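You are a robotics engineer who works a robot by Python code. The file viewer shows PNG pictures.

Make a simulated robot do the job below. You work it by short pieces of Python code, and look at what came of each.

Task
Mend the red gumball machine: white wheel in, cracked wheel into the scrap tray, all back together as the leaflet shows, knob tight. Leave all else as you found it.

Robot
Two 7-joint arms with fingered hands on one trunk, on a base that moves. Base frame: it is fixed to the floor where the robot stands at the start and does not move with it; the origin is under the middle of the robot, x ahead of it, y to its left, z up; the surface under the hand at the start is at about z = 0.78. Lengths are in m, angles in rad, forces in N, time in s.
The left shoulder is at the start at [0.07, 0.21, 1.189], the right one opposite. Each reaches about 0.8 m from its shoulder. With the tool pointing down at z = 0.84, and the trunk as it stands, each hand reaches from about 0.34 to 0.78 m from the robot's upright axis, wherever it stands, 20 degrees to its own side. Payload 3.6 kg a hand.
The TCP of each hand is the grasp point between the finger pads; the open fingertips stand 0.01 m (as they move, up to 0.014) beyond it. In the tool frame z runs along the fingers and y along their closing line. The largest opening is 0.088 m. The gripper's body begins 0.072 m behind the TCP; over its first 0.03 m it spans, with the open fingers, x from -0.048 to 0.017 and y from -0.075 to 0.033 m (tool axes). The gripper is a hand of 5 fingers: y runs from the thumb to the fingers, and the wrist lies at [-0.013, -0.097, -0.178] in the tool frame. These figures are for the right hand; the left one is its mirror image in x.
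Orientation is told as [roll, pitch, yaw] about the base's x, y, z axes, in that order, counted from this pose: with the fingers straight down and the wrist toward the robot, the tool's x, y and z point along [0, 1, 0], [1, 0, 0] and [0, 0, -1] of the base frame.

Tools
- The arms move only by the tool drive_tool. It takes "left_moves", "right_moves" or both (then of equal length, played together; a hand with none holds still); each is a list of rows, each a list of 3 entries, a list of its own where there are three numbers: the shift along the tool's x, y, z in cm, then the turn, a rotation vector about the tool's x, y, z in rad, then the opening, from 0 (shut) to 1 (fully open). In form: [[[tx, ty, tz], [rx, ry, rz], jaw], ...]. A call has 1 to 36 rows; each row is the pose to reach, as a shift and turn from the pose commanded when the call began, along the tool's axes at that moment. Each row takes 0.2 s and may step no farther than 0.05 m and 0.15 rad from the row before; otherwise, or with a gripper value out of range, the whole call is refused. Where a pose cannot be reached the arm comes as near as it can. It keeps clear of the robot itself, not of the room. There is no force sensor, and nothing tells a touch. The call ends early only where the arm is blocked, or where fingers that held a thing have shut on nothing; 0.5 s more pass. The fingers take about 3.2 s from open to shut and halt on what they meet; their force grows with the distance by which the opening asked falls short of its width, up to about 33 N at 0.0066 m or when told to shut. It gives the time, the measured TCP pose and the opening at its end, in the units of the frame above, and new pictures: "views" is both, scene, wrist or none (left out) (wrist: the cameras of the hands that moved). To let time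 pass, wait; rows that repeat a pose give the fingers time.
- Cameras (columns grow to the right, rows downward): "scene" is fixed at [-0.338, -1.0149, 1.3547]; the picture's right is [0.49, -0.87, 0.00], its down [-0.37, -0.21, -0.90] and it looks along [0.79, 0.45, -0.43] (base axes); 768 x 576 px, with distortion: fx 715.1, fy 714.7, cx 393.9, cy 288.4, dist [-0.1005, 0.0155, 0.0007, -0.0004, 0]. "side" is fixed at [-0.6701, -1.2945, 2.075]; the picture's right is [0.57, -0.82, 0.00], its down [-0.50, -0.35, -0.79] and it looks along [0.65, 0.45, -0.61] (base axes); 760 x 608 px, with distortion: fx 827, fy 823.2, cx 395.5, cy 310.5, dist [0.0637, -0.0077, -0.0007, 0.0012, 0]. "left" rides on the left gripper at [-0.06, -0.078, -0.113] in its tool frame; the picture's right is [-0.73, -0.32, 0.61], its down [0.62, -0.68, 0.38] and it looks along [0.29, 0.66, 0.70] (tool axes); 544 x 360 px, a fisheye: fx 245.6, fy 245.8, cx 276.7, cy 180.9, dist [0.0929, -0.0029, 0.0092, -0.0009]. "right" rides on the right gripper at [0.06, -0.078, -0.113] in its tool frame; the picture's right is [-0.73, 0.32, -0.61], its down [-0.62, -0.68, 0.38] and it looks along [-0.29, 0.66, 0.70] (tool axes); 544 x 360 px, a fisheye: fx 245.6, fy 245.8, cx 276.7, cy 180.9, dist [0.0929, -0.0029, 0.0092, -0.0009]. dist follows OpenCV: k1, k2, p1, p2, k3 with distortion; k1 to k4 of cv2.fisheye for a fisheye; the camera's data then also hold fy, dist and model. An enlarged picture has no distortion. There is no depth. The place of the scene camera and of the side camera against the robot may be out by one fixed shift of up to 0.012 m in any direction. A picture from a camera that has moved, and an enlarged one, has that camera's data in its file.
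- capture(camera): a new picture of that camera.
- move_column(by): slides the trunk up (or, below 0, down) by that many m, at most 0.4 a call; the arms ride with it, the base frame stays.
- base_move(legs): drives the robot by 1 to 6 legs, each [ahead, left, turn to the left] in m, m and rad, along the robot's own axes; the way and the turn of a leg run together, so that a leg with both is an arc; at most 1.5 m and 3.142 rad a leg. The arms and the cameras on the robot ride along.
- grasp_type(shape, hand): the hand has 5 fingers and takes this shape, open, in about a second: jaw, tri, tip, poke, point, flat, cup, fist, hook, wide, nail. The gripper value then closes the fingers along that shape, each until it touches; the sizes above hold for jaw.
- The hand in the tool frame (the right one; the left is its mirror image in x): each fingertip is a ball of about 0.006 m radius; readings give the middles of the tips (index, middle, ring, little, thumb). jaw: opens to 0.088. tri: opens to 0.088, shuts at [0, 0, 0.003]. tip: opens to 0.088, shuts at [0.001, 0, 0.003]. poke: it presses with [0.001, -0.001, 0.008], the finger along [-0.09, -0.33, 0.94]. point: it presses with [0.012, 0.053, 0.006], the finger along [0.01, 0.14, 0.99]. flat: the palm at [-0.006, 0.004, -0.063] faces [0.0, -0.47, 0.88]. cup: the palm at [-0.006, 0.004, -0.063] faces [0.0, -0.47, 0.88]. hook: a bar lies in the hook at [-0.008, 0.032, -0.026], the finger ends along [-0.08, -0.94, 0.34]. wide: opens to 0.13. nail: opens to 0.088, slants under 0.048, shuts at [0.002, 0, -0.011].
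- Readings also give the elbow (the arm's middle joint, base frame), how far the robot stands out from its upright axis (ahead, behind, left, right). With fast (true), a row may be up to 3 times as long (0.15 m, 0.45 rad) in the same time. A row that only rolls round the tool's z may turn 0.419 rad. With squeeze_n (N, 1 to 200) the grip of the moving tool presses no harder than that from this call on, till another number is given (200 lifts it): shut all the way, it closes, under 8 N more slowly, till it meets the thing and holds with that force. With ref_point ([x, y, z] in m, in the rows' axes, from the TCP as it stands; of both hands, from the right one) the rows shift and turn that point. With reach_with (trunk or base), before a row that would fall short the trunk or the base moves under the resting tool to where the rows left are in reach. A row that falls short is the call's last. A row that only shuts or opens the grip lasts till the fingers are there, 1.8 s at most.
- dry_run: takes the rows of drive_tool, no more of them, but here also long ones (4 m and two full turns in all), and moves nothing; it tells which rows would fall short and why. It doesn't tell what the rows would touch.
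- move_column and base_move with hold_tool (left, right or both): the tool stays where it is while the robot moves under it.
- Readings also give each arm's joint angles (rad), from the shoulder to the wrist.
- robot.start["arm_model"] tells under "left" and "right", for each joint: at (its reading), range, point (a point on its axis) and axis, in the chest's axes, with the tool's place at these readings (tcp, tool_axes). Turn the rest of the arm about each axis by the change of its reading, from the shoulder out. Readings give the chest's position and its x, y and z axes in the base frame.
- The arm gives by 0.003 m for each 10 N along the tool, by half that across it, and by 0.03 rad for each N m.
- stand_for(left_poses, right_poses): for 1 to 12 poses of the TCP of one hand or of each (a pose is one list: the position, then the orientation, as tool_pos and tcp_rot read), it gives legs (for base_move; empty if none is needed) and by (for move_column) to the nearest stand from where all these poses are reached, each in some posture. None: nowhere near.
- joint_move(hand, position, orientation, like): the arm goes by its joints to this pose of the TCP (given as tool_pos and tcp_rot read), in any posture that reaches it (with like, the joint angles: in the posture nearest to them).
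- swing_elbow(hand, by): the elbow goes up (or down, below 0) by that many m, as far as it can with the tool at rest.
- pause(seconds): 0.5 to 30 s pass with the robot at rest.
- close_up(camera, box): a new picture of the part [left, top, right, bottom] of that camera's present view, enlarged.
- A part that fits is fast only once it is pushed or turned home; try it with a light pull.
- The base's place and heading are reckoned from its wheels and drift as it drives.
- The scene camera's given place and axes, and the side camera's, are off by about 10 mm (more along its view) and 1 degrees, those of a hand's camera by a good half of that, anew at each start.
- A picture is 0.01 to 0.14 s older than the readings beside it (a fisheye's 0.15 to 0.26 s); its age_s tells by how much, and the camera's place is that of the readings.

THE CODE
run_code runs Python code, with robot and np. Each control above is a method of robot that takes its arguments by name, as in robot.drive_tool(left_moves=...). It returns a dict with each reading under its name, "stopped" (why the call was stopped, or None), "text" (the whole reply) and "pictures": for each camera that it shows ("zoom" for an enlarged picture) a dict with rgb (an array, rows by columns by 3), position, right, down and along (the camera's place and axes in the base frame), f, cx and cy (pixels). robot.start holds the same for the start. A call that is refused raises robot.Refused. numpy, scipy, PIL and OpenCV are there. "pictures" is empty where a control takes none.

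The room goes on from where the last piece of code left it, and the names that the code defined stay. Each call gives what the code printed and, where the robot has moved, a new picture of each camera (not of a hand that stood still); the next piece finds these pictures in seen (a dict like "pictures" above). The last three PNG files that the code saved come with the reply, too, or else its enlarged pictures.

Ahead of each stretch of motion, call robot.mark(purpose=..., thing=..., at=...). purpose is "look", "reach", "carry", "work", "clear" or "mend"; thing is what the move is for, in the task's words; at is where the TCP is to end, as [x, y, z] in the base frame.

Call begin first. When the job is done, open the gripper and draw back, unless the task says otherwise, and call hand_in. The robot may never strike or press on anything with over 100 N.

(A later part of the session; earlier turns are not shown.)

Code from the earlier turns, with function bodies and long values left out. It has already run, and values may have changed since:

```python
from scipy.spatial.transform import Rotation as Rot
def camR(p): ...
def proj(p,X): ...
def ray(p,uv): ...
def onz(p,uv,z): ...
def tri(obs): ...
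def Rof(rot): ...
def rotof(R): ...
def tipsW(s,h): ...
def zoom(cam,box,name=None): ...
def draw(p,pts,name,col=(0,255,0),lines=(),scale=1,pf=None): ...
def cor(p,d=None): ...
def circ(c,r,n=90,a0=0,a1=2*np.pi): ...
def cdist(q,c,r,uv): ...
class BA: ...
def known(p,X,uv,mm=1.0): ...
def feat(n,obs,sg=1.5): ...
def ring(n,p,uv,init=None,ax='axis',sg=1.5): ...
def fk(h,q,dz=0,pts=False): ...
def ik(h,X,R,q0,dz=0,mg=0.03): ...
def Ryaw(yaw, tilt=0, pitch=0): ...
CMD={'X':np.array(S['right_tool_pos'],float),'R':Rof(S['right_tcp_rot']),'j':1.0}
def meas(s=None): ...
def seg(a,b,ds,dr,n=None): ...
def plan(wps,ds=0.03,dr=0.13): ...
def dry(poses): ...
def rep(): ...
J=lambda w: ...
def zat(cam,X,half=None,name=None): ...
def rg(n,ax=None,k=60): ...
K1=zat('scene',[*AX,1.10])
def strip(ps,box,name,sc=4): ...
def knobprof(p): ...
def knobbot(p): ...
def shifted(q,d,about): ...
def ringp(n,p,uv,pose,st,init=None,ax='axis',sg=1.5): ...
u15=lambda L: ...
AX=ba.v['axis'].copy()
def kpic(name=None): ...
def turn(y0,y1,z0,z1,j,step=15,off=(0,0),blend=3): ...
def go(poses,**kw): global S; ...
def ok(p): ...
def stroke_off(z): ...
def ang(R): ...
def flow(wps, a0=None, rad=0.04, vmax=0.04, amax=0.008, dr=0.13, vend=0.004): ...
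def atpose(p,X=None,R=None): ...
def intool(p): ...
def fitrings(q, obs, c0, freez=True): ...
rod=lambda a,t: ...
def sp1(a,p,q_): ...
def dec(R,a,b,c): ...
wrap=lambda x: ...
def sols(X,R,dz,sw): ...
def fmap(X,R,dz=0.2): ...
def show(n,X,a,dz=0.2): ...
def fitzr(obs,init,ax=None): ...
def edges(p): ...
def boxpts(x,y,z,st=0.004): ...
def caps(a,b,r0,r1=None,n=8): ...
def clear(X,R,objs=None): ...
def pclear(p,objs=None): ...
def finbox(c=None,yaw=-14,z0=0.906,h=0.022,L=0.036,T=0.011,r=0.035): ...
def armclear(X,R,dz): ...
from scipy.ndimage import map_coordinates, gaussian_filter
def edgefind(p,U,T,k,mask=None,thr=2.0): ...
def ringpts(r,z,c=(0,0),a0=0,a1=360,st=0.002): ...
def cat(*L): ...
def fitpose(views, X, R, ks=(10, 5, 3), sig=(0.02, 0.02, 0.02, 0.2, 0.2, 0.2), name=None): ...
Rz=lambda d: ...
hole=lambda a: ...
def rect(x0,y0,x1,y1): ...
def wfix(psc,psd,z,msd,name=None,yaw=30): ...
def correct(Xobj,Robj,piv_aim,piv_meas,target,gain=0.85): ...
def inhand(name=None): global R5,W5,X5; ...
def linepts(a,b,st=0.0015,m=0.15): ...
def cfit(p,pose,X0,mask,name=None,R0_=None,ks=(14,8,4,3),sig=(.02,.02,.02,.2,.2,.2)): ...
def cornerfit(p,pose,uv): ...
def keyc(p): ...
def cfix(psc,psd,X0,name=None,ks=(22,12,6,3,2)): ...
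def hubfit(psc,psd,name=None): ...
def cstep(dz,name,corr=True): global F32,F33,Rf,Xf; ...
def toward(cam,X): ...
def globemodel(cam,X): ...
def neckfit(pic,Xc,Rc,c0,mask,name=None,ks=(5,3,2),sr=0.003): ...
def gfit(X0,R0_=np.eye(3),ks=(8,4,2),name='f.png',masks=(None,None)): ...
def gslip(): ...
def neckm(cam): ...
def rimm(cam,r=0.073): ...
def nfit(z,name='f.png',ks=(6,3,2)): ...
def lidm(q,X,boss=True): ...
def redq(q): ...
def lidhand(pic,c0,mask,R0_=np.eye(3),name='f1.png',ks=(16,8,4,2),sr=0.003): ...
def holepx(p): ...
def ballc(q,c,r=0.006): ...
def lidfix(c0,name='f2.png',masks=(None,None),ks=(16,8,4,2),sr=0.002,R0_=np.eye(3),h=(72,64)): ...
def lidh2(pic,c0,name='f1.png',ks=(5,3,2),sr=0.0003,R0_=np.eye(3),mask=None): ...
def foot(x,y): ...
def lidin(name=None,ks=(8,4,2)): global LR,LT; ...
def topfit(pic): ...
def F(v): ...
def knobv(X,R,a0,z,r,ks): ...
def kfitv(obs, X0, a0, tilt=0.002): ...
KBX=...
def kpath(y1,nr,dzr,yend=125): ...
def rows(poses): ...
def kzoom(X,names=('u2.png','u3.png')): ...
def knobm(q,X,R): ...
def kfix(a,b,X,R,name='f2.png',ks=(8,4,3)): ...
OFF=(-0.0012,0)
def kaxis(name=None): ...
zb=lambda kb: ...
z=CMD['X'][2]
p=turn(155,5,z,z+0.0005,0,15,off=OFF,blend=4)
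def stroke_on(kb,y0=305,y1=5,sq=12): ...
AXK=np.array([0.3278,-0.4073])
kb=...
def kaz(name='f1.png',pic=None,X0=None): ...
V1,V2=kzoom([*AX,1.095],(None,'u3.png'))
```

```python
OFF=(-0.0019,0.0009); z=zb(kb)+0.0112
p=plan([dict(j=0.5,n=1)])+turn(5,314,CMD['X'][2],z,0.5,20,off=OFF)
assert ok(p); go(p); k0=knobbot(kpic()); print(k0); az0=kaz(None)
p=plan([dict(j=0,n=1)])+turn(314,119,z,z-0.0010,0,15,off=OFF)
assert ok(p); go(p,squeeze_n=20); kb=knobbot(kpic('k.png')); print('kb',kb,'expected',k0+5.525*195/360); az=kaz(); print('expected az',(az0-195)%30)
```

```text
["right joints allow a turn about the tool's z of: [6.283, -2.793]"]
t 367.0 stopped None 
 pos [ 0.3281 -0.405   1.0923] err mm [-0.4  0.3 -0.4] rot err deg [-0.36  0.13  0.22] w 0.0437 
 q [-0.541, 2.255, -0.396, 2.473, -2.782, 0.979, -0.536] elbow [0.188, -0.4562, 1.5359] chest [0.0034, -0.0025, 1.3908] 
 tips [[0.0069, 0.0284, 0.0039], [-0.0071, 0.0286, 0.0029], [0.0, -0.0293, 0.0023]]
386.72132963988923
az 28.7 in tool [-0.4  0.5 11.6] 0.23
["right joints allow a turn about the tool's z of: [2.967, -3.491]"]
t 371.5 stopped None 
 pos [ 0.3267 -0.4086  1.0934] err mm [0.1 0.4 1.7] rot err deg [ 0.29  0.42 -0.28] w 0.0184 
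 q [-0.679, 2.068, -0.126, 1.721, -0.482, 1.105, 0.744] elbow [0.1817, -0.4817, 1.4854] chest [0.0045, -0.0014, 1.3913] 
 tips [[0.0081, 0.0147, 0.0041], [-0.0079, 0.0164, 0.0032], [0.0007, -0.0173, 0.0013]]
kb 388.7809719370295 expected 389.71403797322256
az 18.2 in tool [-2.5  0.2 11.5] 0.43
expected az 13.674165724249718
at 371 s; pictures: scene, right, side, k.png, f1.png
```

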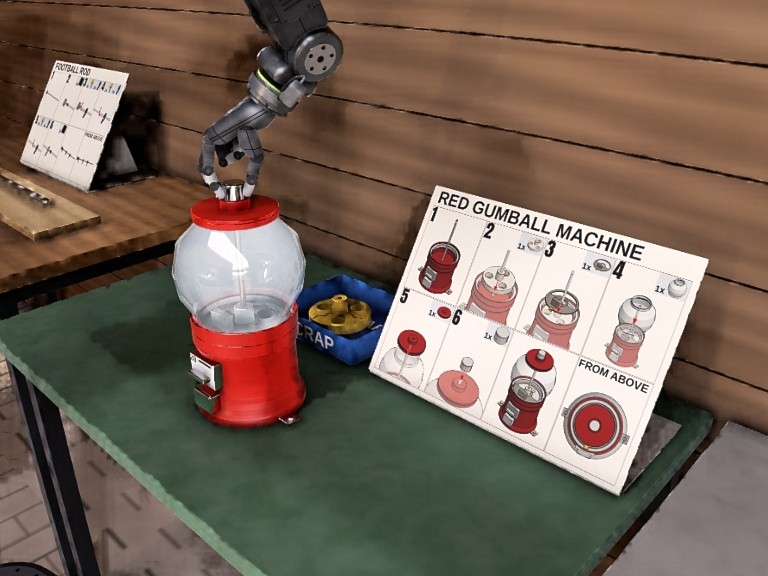

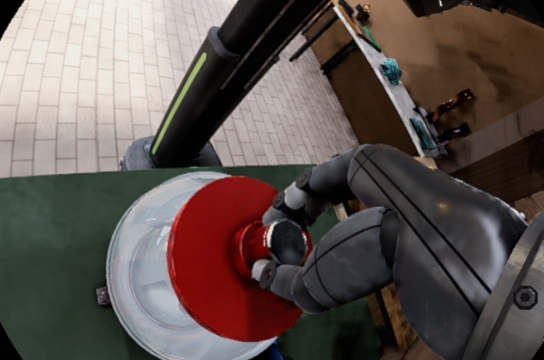

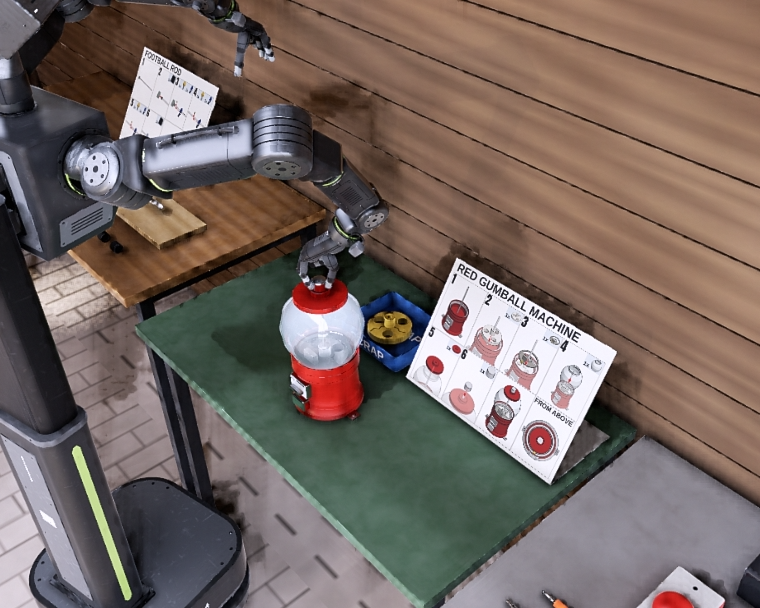

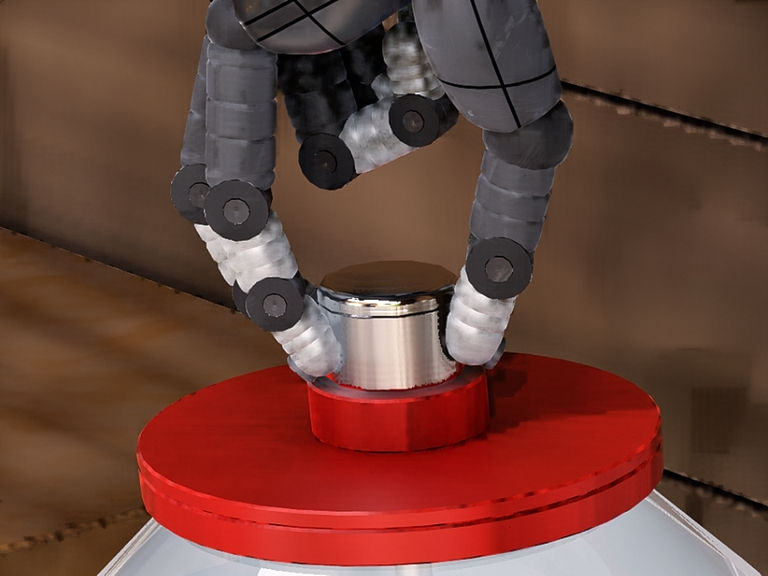

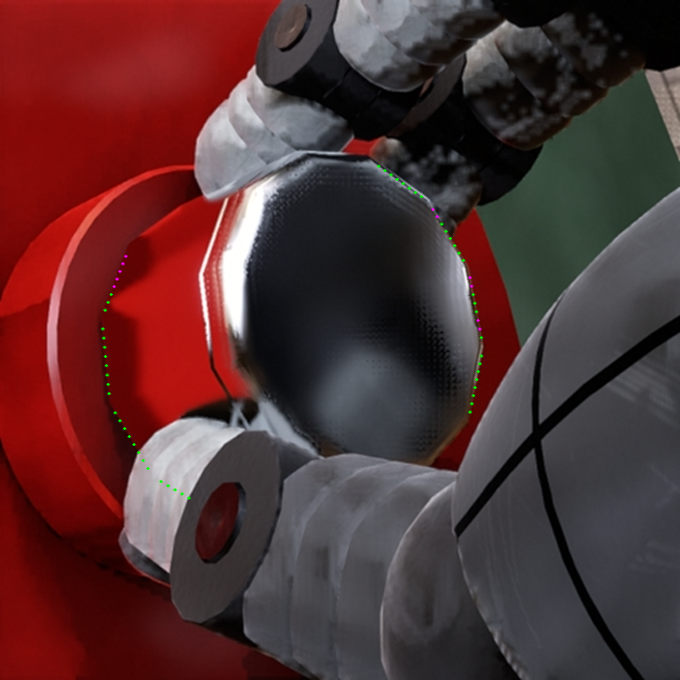

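```python
YW=119
def tighten(d,sq,step=10):
    global YW,az,kb
    z=CMD['X'][2]; p=turn(YW,YW-d,z,z-0.00125*d/360,0,step,off=OFF)
    assert ok(p); go(p,squeeze_n=sq); YW-=d; a0=az; kb=knobbot(kpic('k.png')); az=kaz()
    print('yaw',YW,'kb',round(kb,2),'lag',round((az-(a0-d)+8)%30-8,1),'moved mod30',round((a0-az)%30,1))
tighten(40,20)
```

```text
["right joints allow a turn about the tool's z of: [2.269, -4.189]"]
t 372.8 stopped None 
 pos [ 0.3272 -0.406   1.0917] err mm [1.4 1.8 0.1] rot err deg [0.15 0.15 0.01] w 0.0184 
 q [-0.318, 2.021, -0.531, 1.873, -0.232, 0.744, 1.04] elbow [0.1314, -0.4923, 1.4991] chest [0.0042, -0.0022, 1.391] 
 tips [[0.0081, 0.0147, 0.0041], [-0.0079, 0.0164, 0.0032], [0.0026, -0.0173, 0.0021]]
az 6.8 in tool [-1.8  0.  10.9] 0.33
yaw 79 kb 389.75 lag -1.4 moved mod30 11.4
at 373 s; pictures: scene, right, side, k.png, f1.png
```

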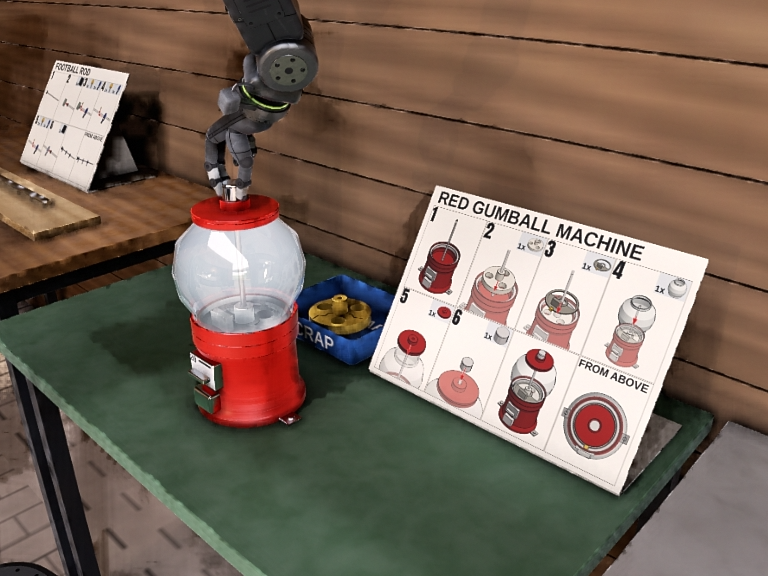

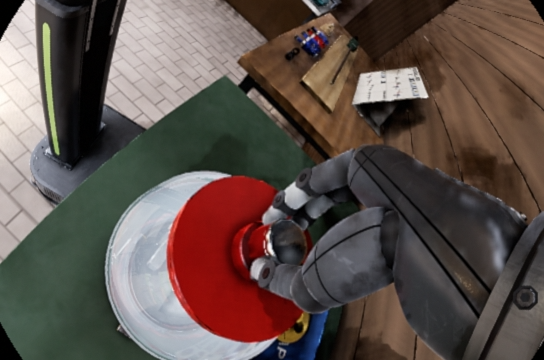

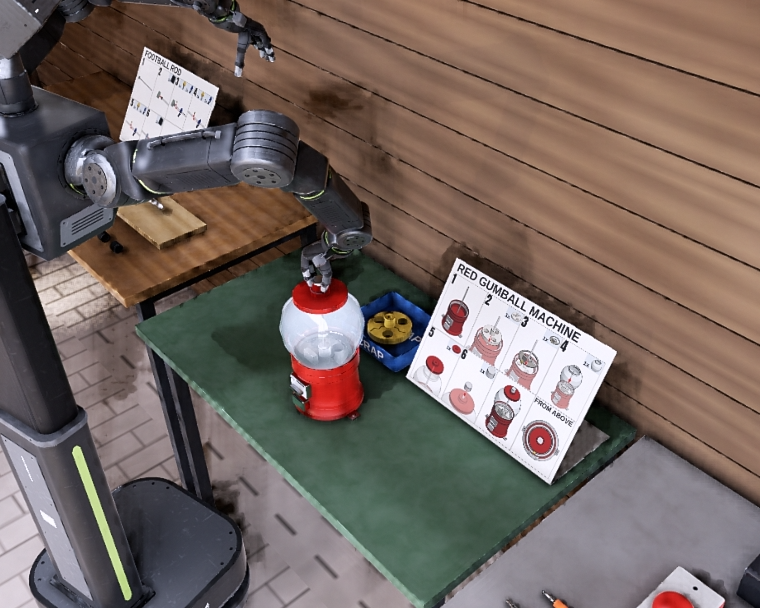

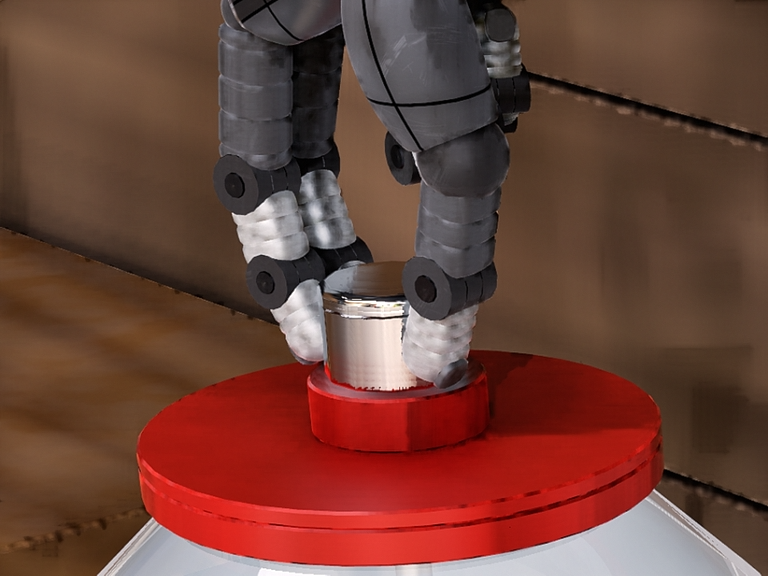

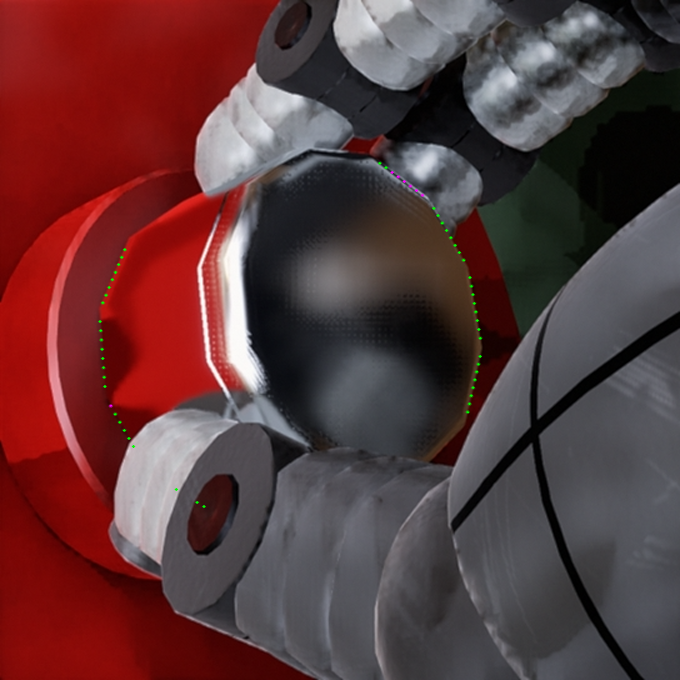

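```python
tighten(24,20,8)
```

```text
["right joints allow a turn about the tool's z of: [1.92, -4.538]"]
t 374.0 stopped None 
 pos [ 0.3262 -0.4057  1.0928] err mm [0.5 1.2 1.3] rot err deg [ 0.5   0.42 -0.22] w 0.0192 
 q [-0.138, 2.044, -0.752, 2.005, -0.019, 0.463, 1.143] elbow [0.1097, -0.492, 1.5053] chest [0.0039, -0.0017, 1.391] 
 tips [[0.006, 0.0157, 0.004], [-0.0084, 0.0159, 0.003], [0.001, -0.0173, 0.0021]]
az 11.3 in tool [-2.6  0.2 10.6] 0.21
yaw 55 kb 389.83 lag -1.4 moved mod30 25.4
at 374 s; pictures: scene, right, side, k.png, f1.png
```

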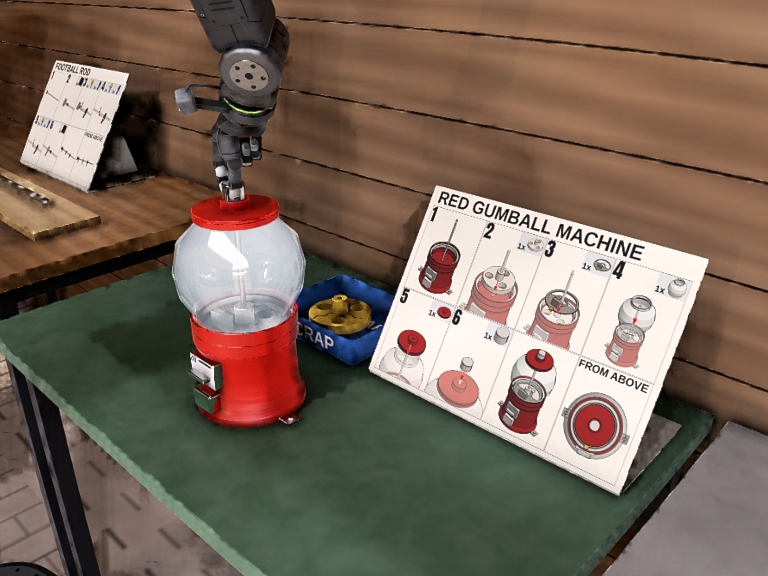

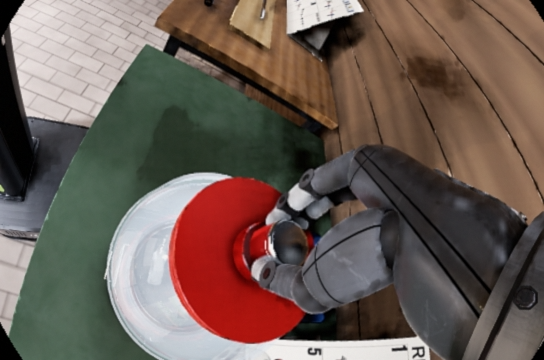

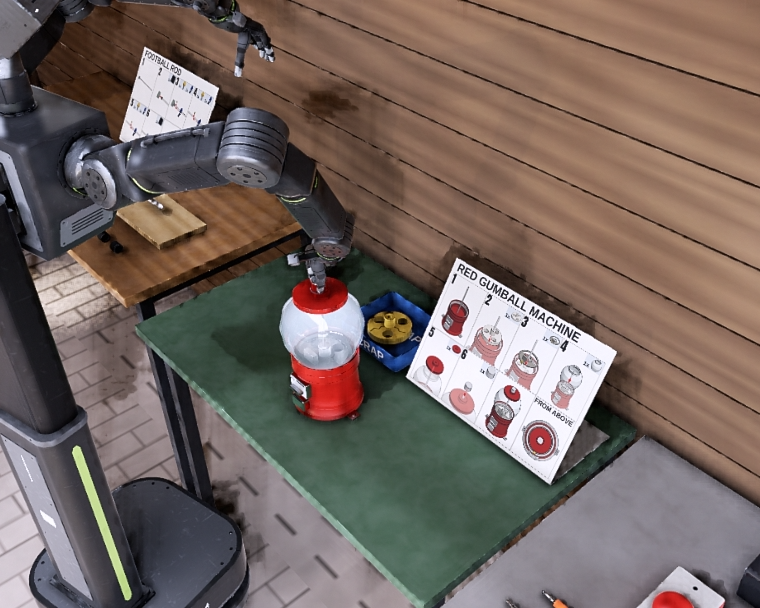

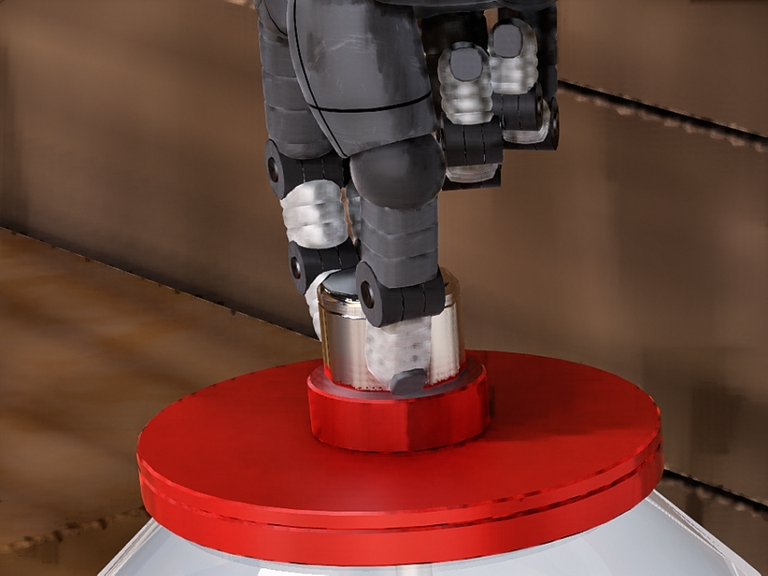

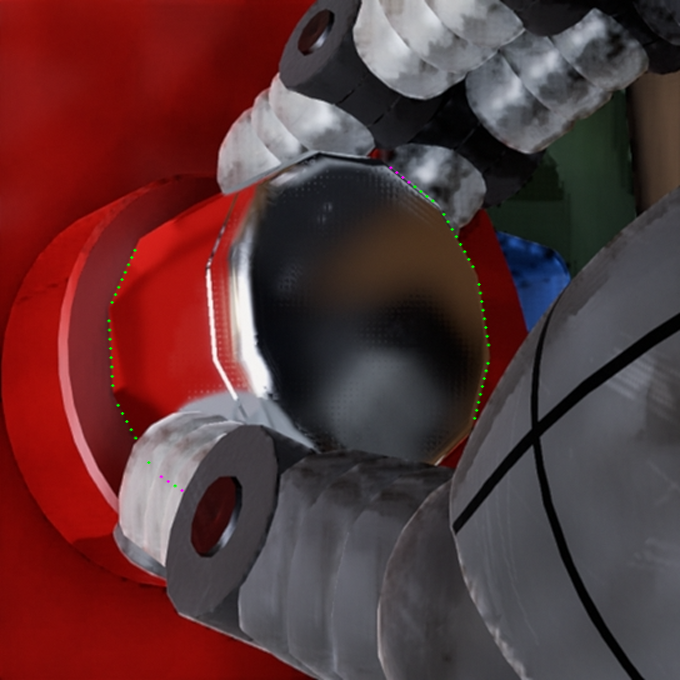

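```python
tighten(15,20,7.5)
```

```text
["right joints allow a turn about the tool's z of: [1.571, -4.712]"]
t 375.3 stopped None 
 pos [ 0.3264 -0.4054  1.0927] err mm [0.5 1.  1.3] rot err deg [ 0.59  0.19 -0.06] w 0.0188 
 q [-0.021, 2.046, -0.869, 2.101, 0.112, 0.258, 1.192] elbow [0.0913, -0.493, 1.5101] chest [0.005, -0.0013, 1.3901] 
 tips [[0.0068, 0.0149, 0.0037], [-0.0073, 0.0162, 0.0028], [0.0006, -0.0174, 0.0019]]
az 29.2 in tool [ 1.4 -1.9  2.2] 0.63
yaw 40 kb 369.99 lag 2.9 moved mod30 12.1
at 375 s; pictures: scene, right, side, k.png, f1.png
```

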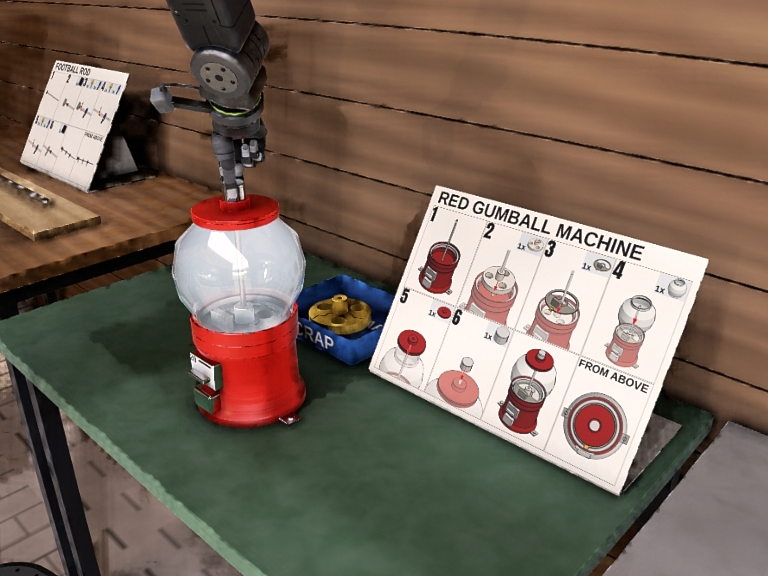

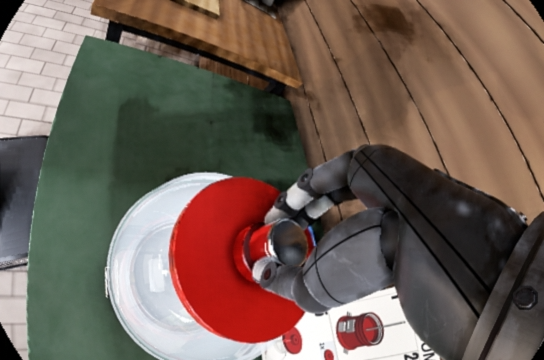

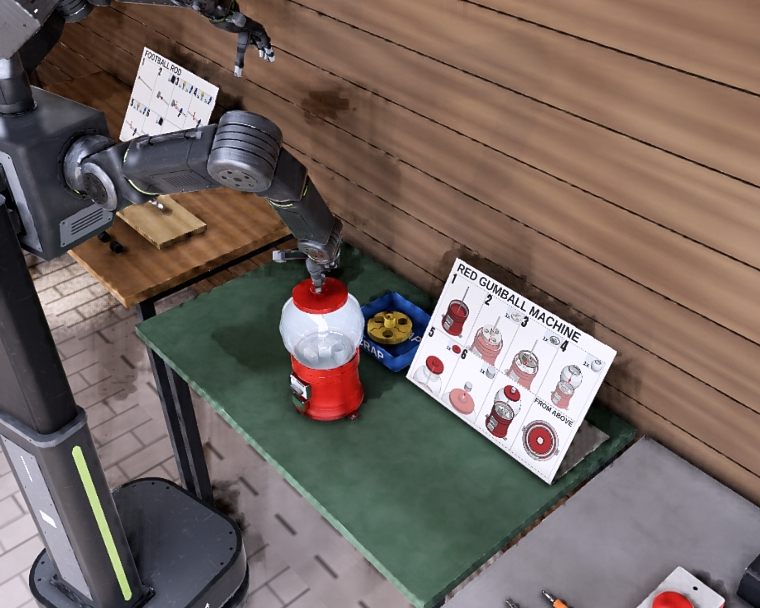

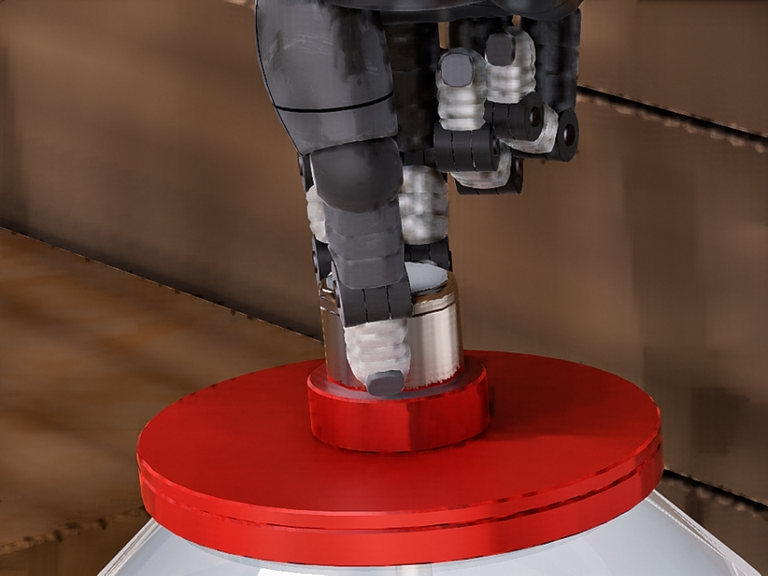

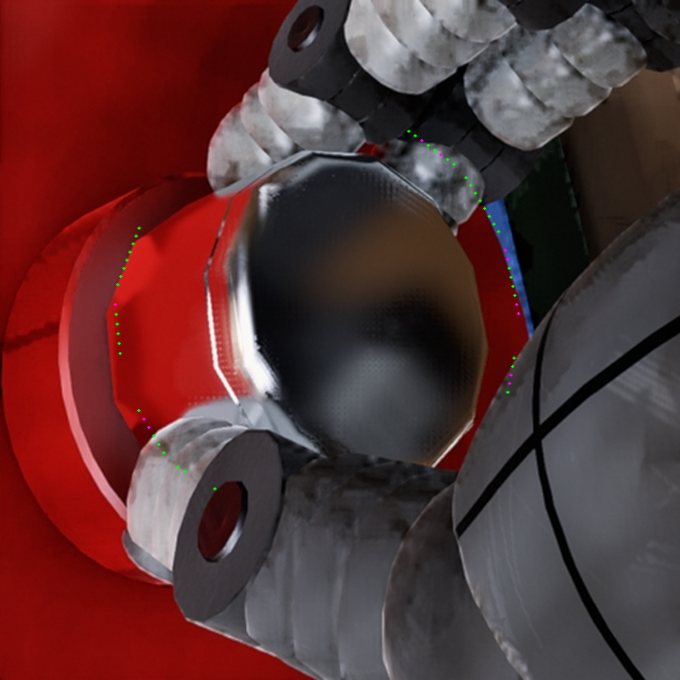

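```python
kb=390; az=kaz('f2.png'); W2=zoom('right',KBX)
def tighten(d,sq,step=7.5):
    global YW,az
    z=CMD['X'][2]; p=turn(YW,YW-d,z,z,0,step,off=OFF)
    assert ok(p); go(p,squeeze_n=sq); YW-=d; a0=az; kpic('k.png'); az=kaz()
    print('yaw',YW,'knob moved',round((a0-az+7)%30-7,1))
tighten(15,20)
```

```text
az 0.1 in tool [-2.3  0.5 10.8] 0.25
["right joints allow a turn about the tool's z of: [1.396, -5.061]"]
t 376.3 stopped None 
 pos [ 0.3271 -0.4048  1.0924] err mm [0.9 1.2 1. ] rot err deg [ 0.21  0.22 -0.13] w 0.0181 
 q [0.12, 2.03, -0.983, 2.197, 0.227, 0.033, 1.246] elbow [0.0695, -0.4945, 1.5067] chest [0.0036, -0.0001, 1.3906] 
 tips [[0.0071, 0.0144, 0.0034], [-0.0084, 0.0169, 0.0036], [-0.0002, -0.0177, 0.0017]]
az 19.0 in tool [-2.6  0.3 10.9] 0.21
yaw 25 knob moved 11.1
at 376 s; pictures: scene, right, side, f2.png, k.png, f1.png
```

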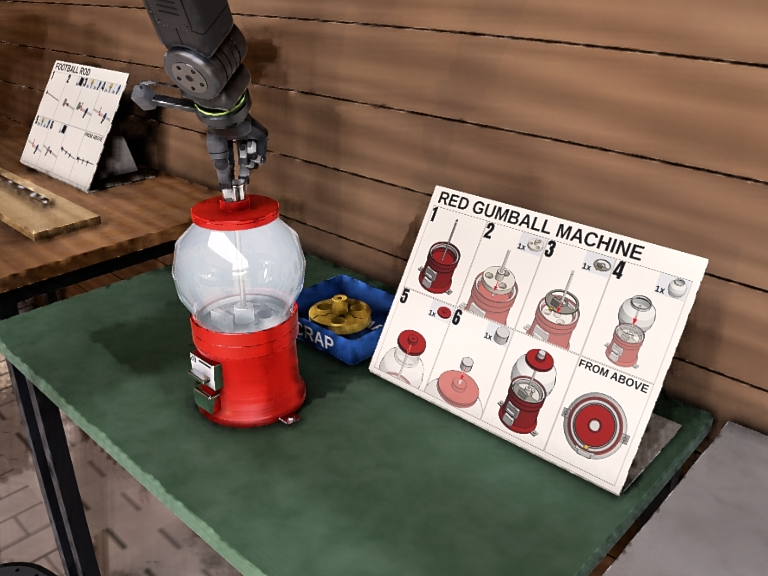

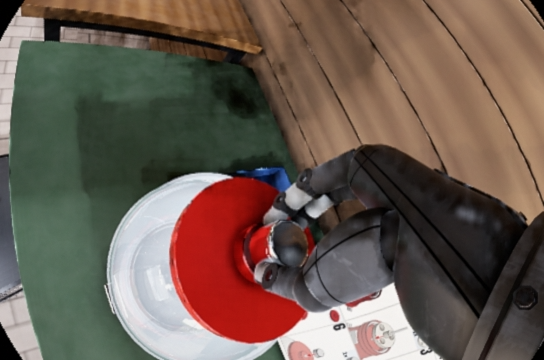

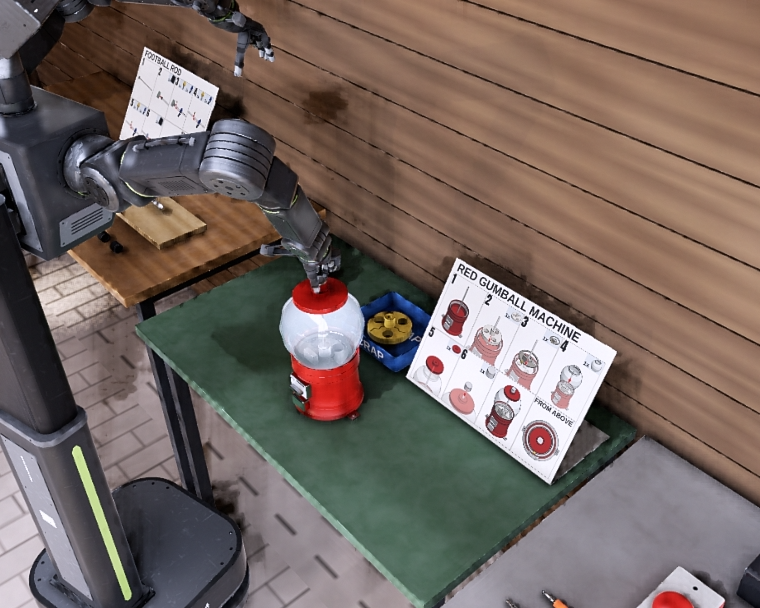

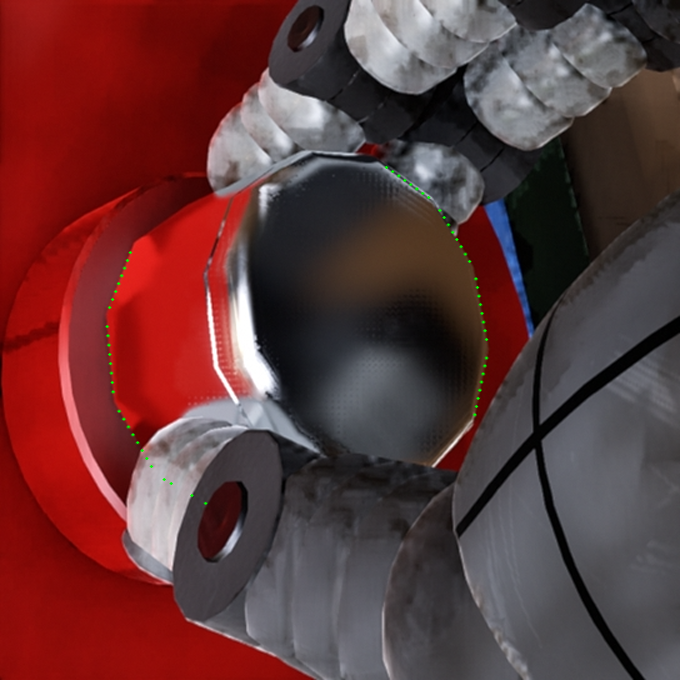

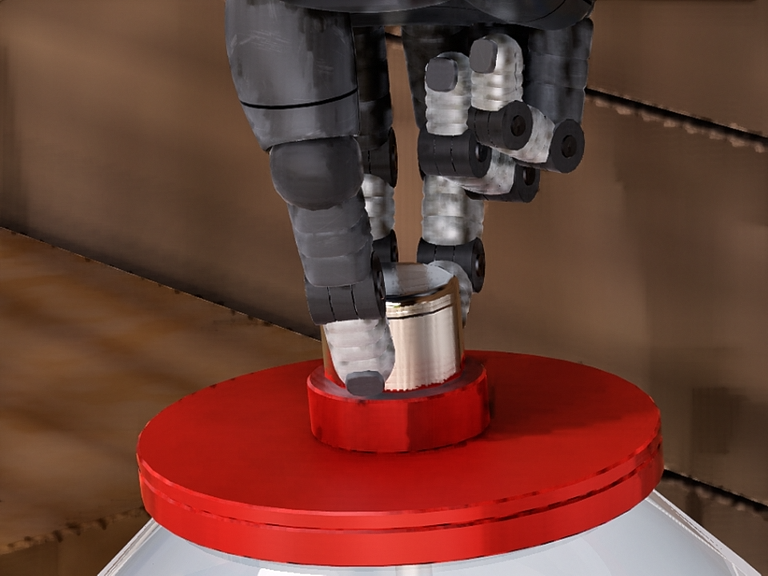

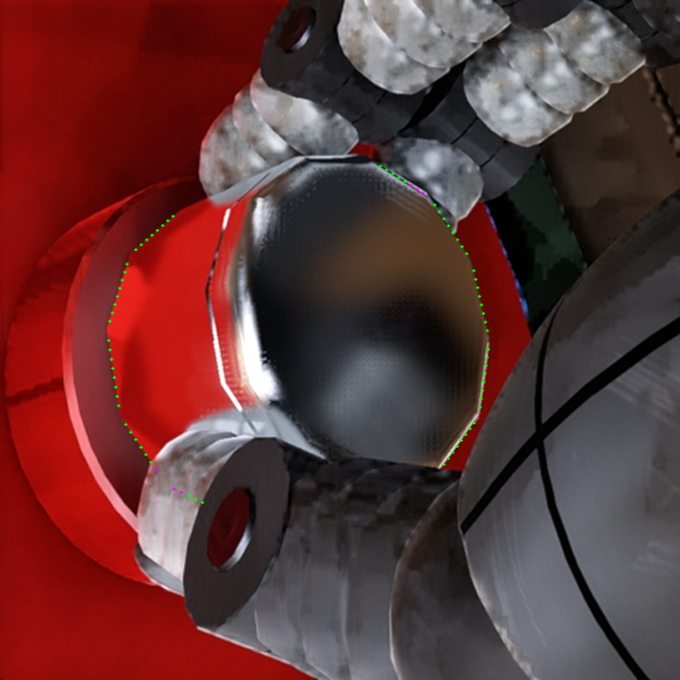

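```python
tighten(20,26,7)
```

```text
["right joints allow a turn about the tool's z of: [1.047, -5.411]"]
t 377.6 stopped None 
 pos [ 0.3291 -0.4032  1.093 ] err mm [2.4 2.3 1.6] rot err deg [ 0.51  0.04 -0.02] w 0.0158 
 q [0.356, 1.983, -1.15, 2.318, 0.293, -0.305, 1.396] elbow [0.049, -0.5039, 1.4856] chest [0.0041, -0.0002, 1.3905] 
 tips [[0.0091, 0.012, 0.0025], [-0.0063, 0.0169, 0.0025], [-0.0021, -0.0175, 0.0021]]
az 12.9 in tool [-2.4  0.1 10.4] 0.22
yaw 5 knob moved 6.1
at 378 s; pictures: scene, right, side, k.png, f1.png
```

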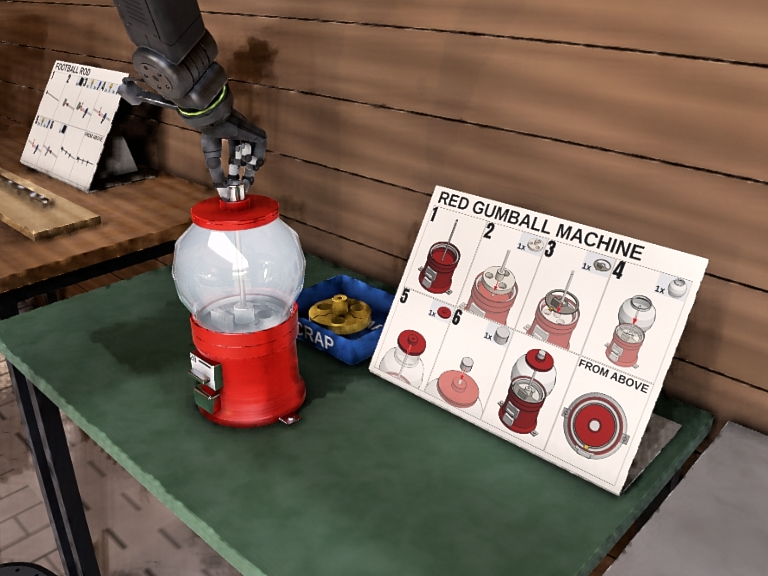

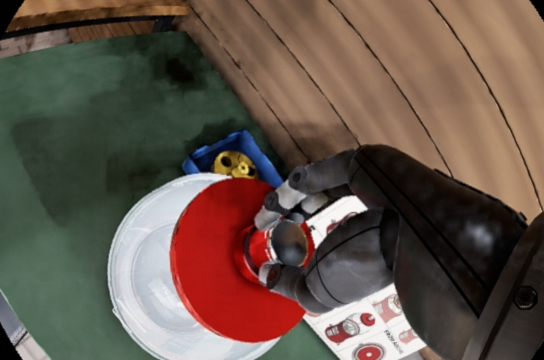

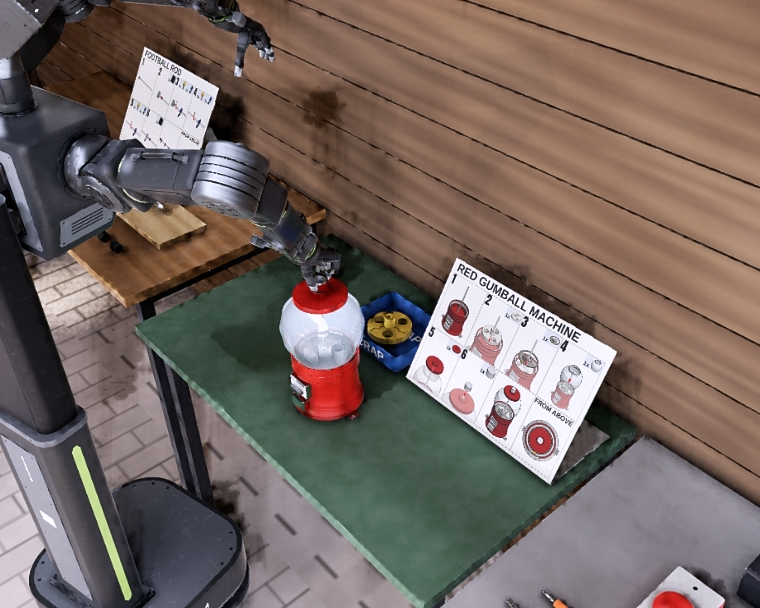

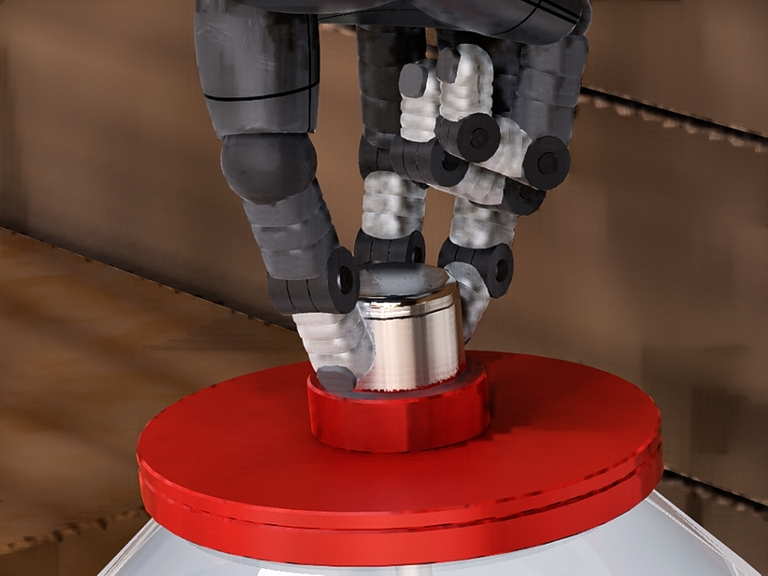

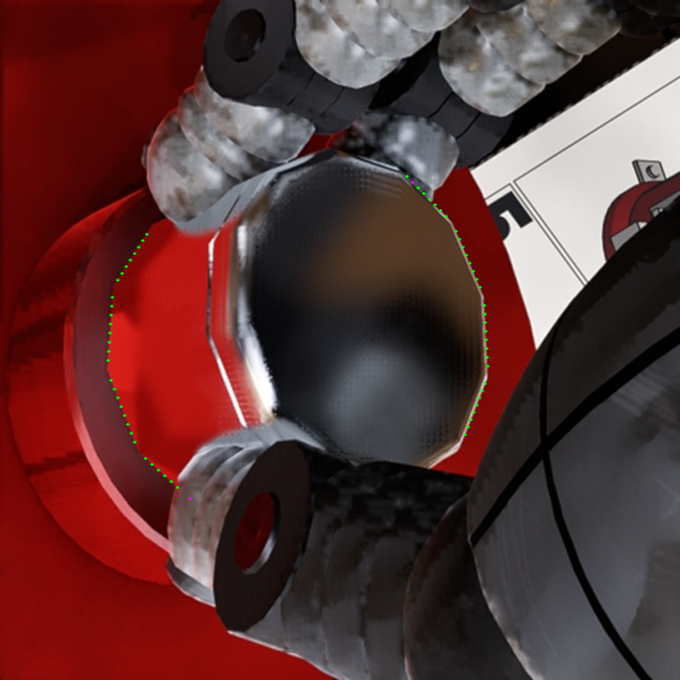

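```python
now=kpic()
names=[k for k,v in globals().items() if isinstance(v,dict) and 'rgb' in v and v.get('cam')=='scene' and abs(v['cx']-now['cx'])<0.01 and abs(v['cy']-now['cy'])<0.01 and abs(v['f']-now['f'])<0.1]
print(names)
def kfeat(p,c0=395,c1=420):
    g=np.asarray(p['rgb']).astype(float)[:,c0:c1]; G=g[...,1].mean(1)
    d=np.gradient(G); i=370+np.argmin(d[370:400]); w=-np.minimum(d[i-2:i+3],0); bot=(w*np.arange(i-2,i+3)).sum()/w.sum()
    i=312+np.argmin(G[312:324]); w=np.maximum(min(G[i-3],G[i+3])-G[i-2:i+3],0); gr=(w*np.arange(i-2,i+3)).sum()/max(w.sum(),1e-6)
    return round(bot,2),round(gr,2)
for k in names: print(k,kfeat(globals()[k]))
strip([K1,now],[300,240,500,420],'k.png',4)
```

```text
['K1', 'K4', 'K5', 'K7', 'K8', 'K10', 'A4', 'A9', 'B1', 'U1', 'now']
K1 (np.float64(389.39), np.float64(316.17))
K4 (np.float64(389.07), np.float64(316.09))
K5 (np.float64(387.04), np.float64(314.21))
K7 (np.float64(387.05), np.float64(314.2))
K8 (np.float64(384.78), np.float64(311.31))
K10 (np.float64(382.48), np.float64(0.0))
A4 (np.float64(376.74), np.float64(322.73))
A9 (np.float64(370.6), np.float64(321.99))
B1 (np.float64(370.47), np.float64(321.81))
U1 (np.float64(376.17), np.float64(313.0))
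now (np.float64(388.86), np.float64(316.77))
at 378 s; pictures: k.png
```

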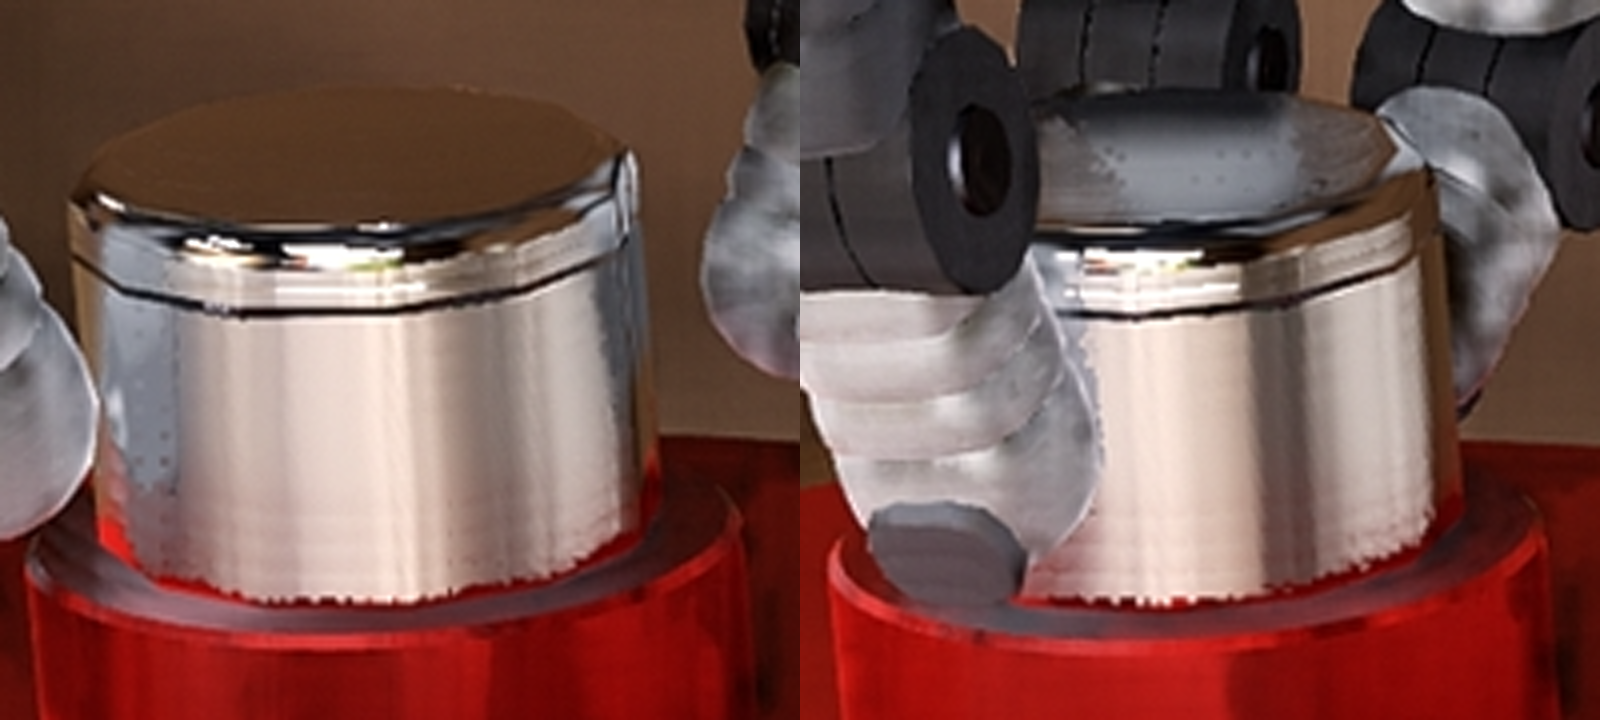

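```python
robot.mark(purpose='clear',thing='knob',at=[0.29,-0.45,1.23])
go([(CMD['X'].copy(),CMD['R'],0.6)],squeeze_n=200)
a0=az; az=kaz(); print('spring back',az-a0); now=kpic('k.png'); print(kfeat(now),kfeat(K1),knobbot(now))
```

```text
["right joints allow a turn about the tool's z of: [1.047, -5.411]"]
t 379.9 stopped None 
 pos [ 0.3251 -0.4067  1.0912] err mm [-1.6 -1.2 -0.2] rot err deg [0.11 0.07 0.1 ] w 0.0531 
 q [0.354, 1.984, -1.15, 2.32, 0.291, -0.312, 1.393] elbow [0.049, -0.5039, 1.4856] chest [0.0029, -0.0024, 1.3905] 
 tips [[0.0066, 0.0326, 0.0041], [-0.007, 0.0331, 0.0038], [0.0, -0.0339, 0.0015]]
az 30.0 in tool [-0.8  1.6 10.2] 0.19
spring back 17.107349031156453
(np.float64(388.83), np.float64(316.49)) (np.float64(389.39), np.float64(316.17)) 389.9876523412444
at 380 s; pictures: scene, right, side, f1.png, k.png
```

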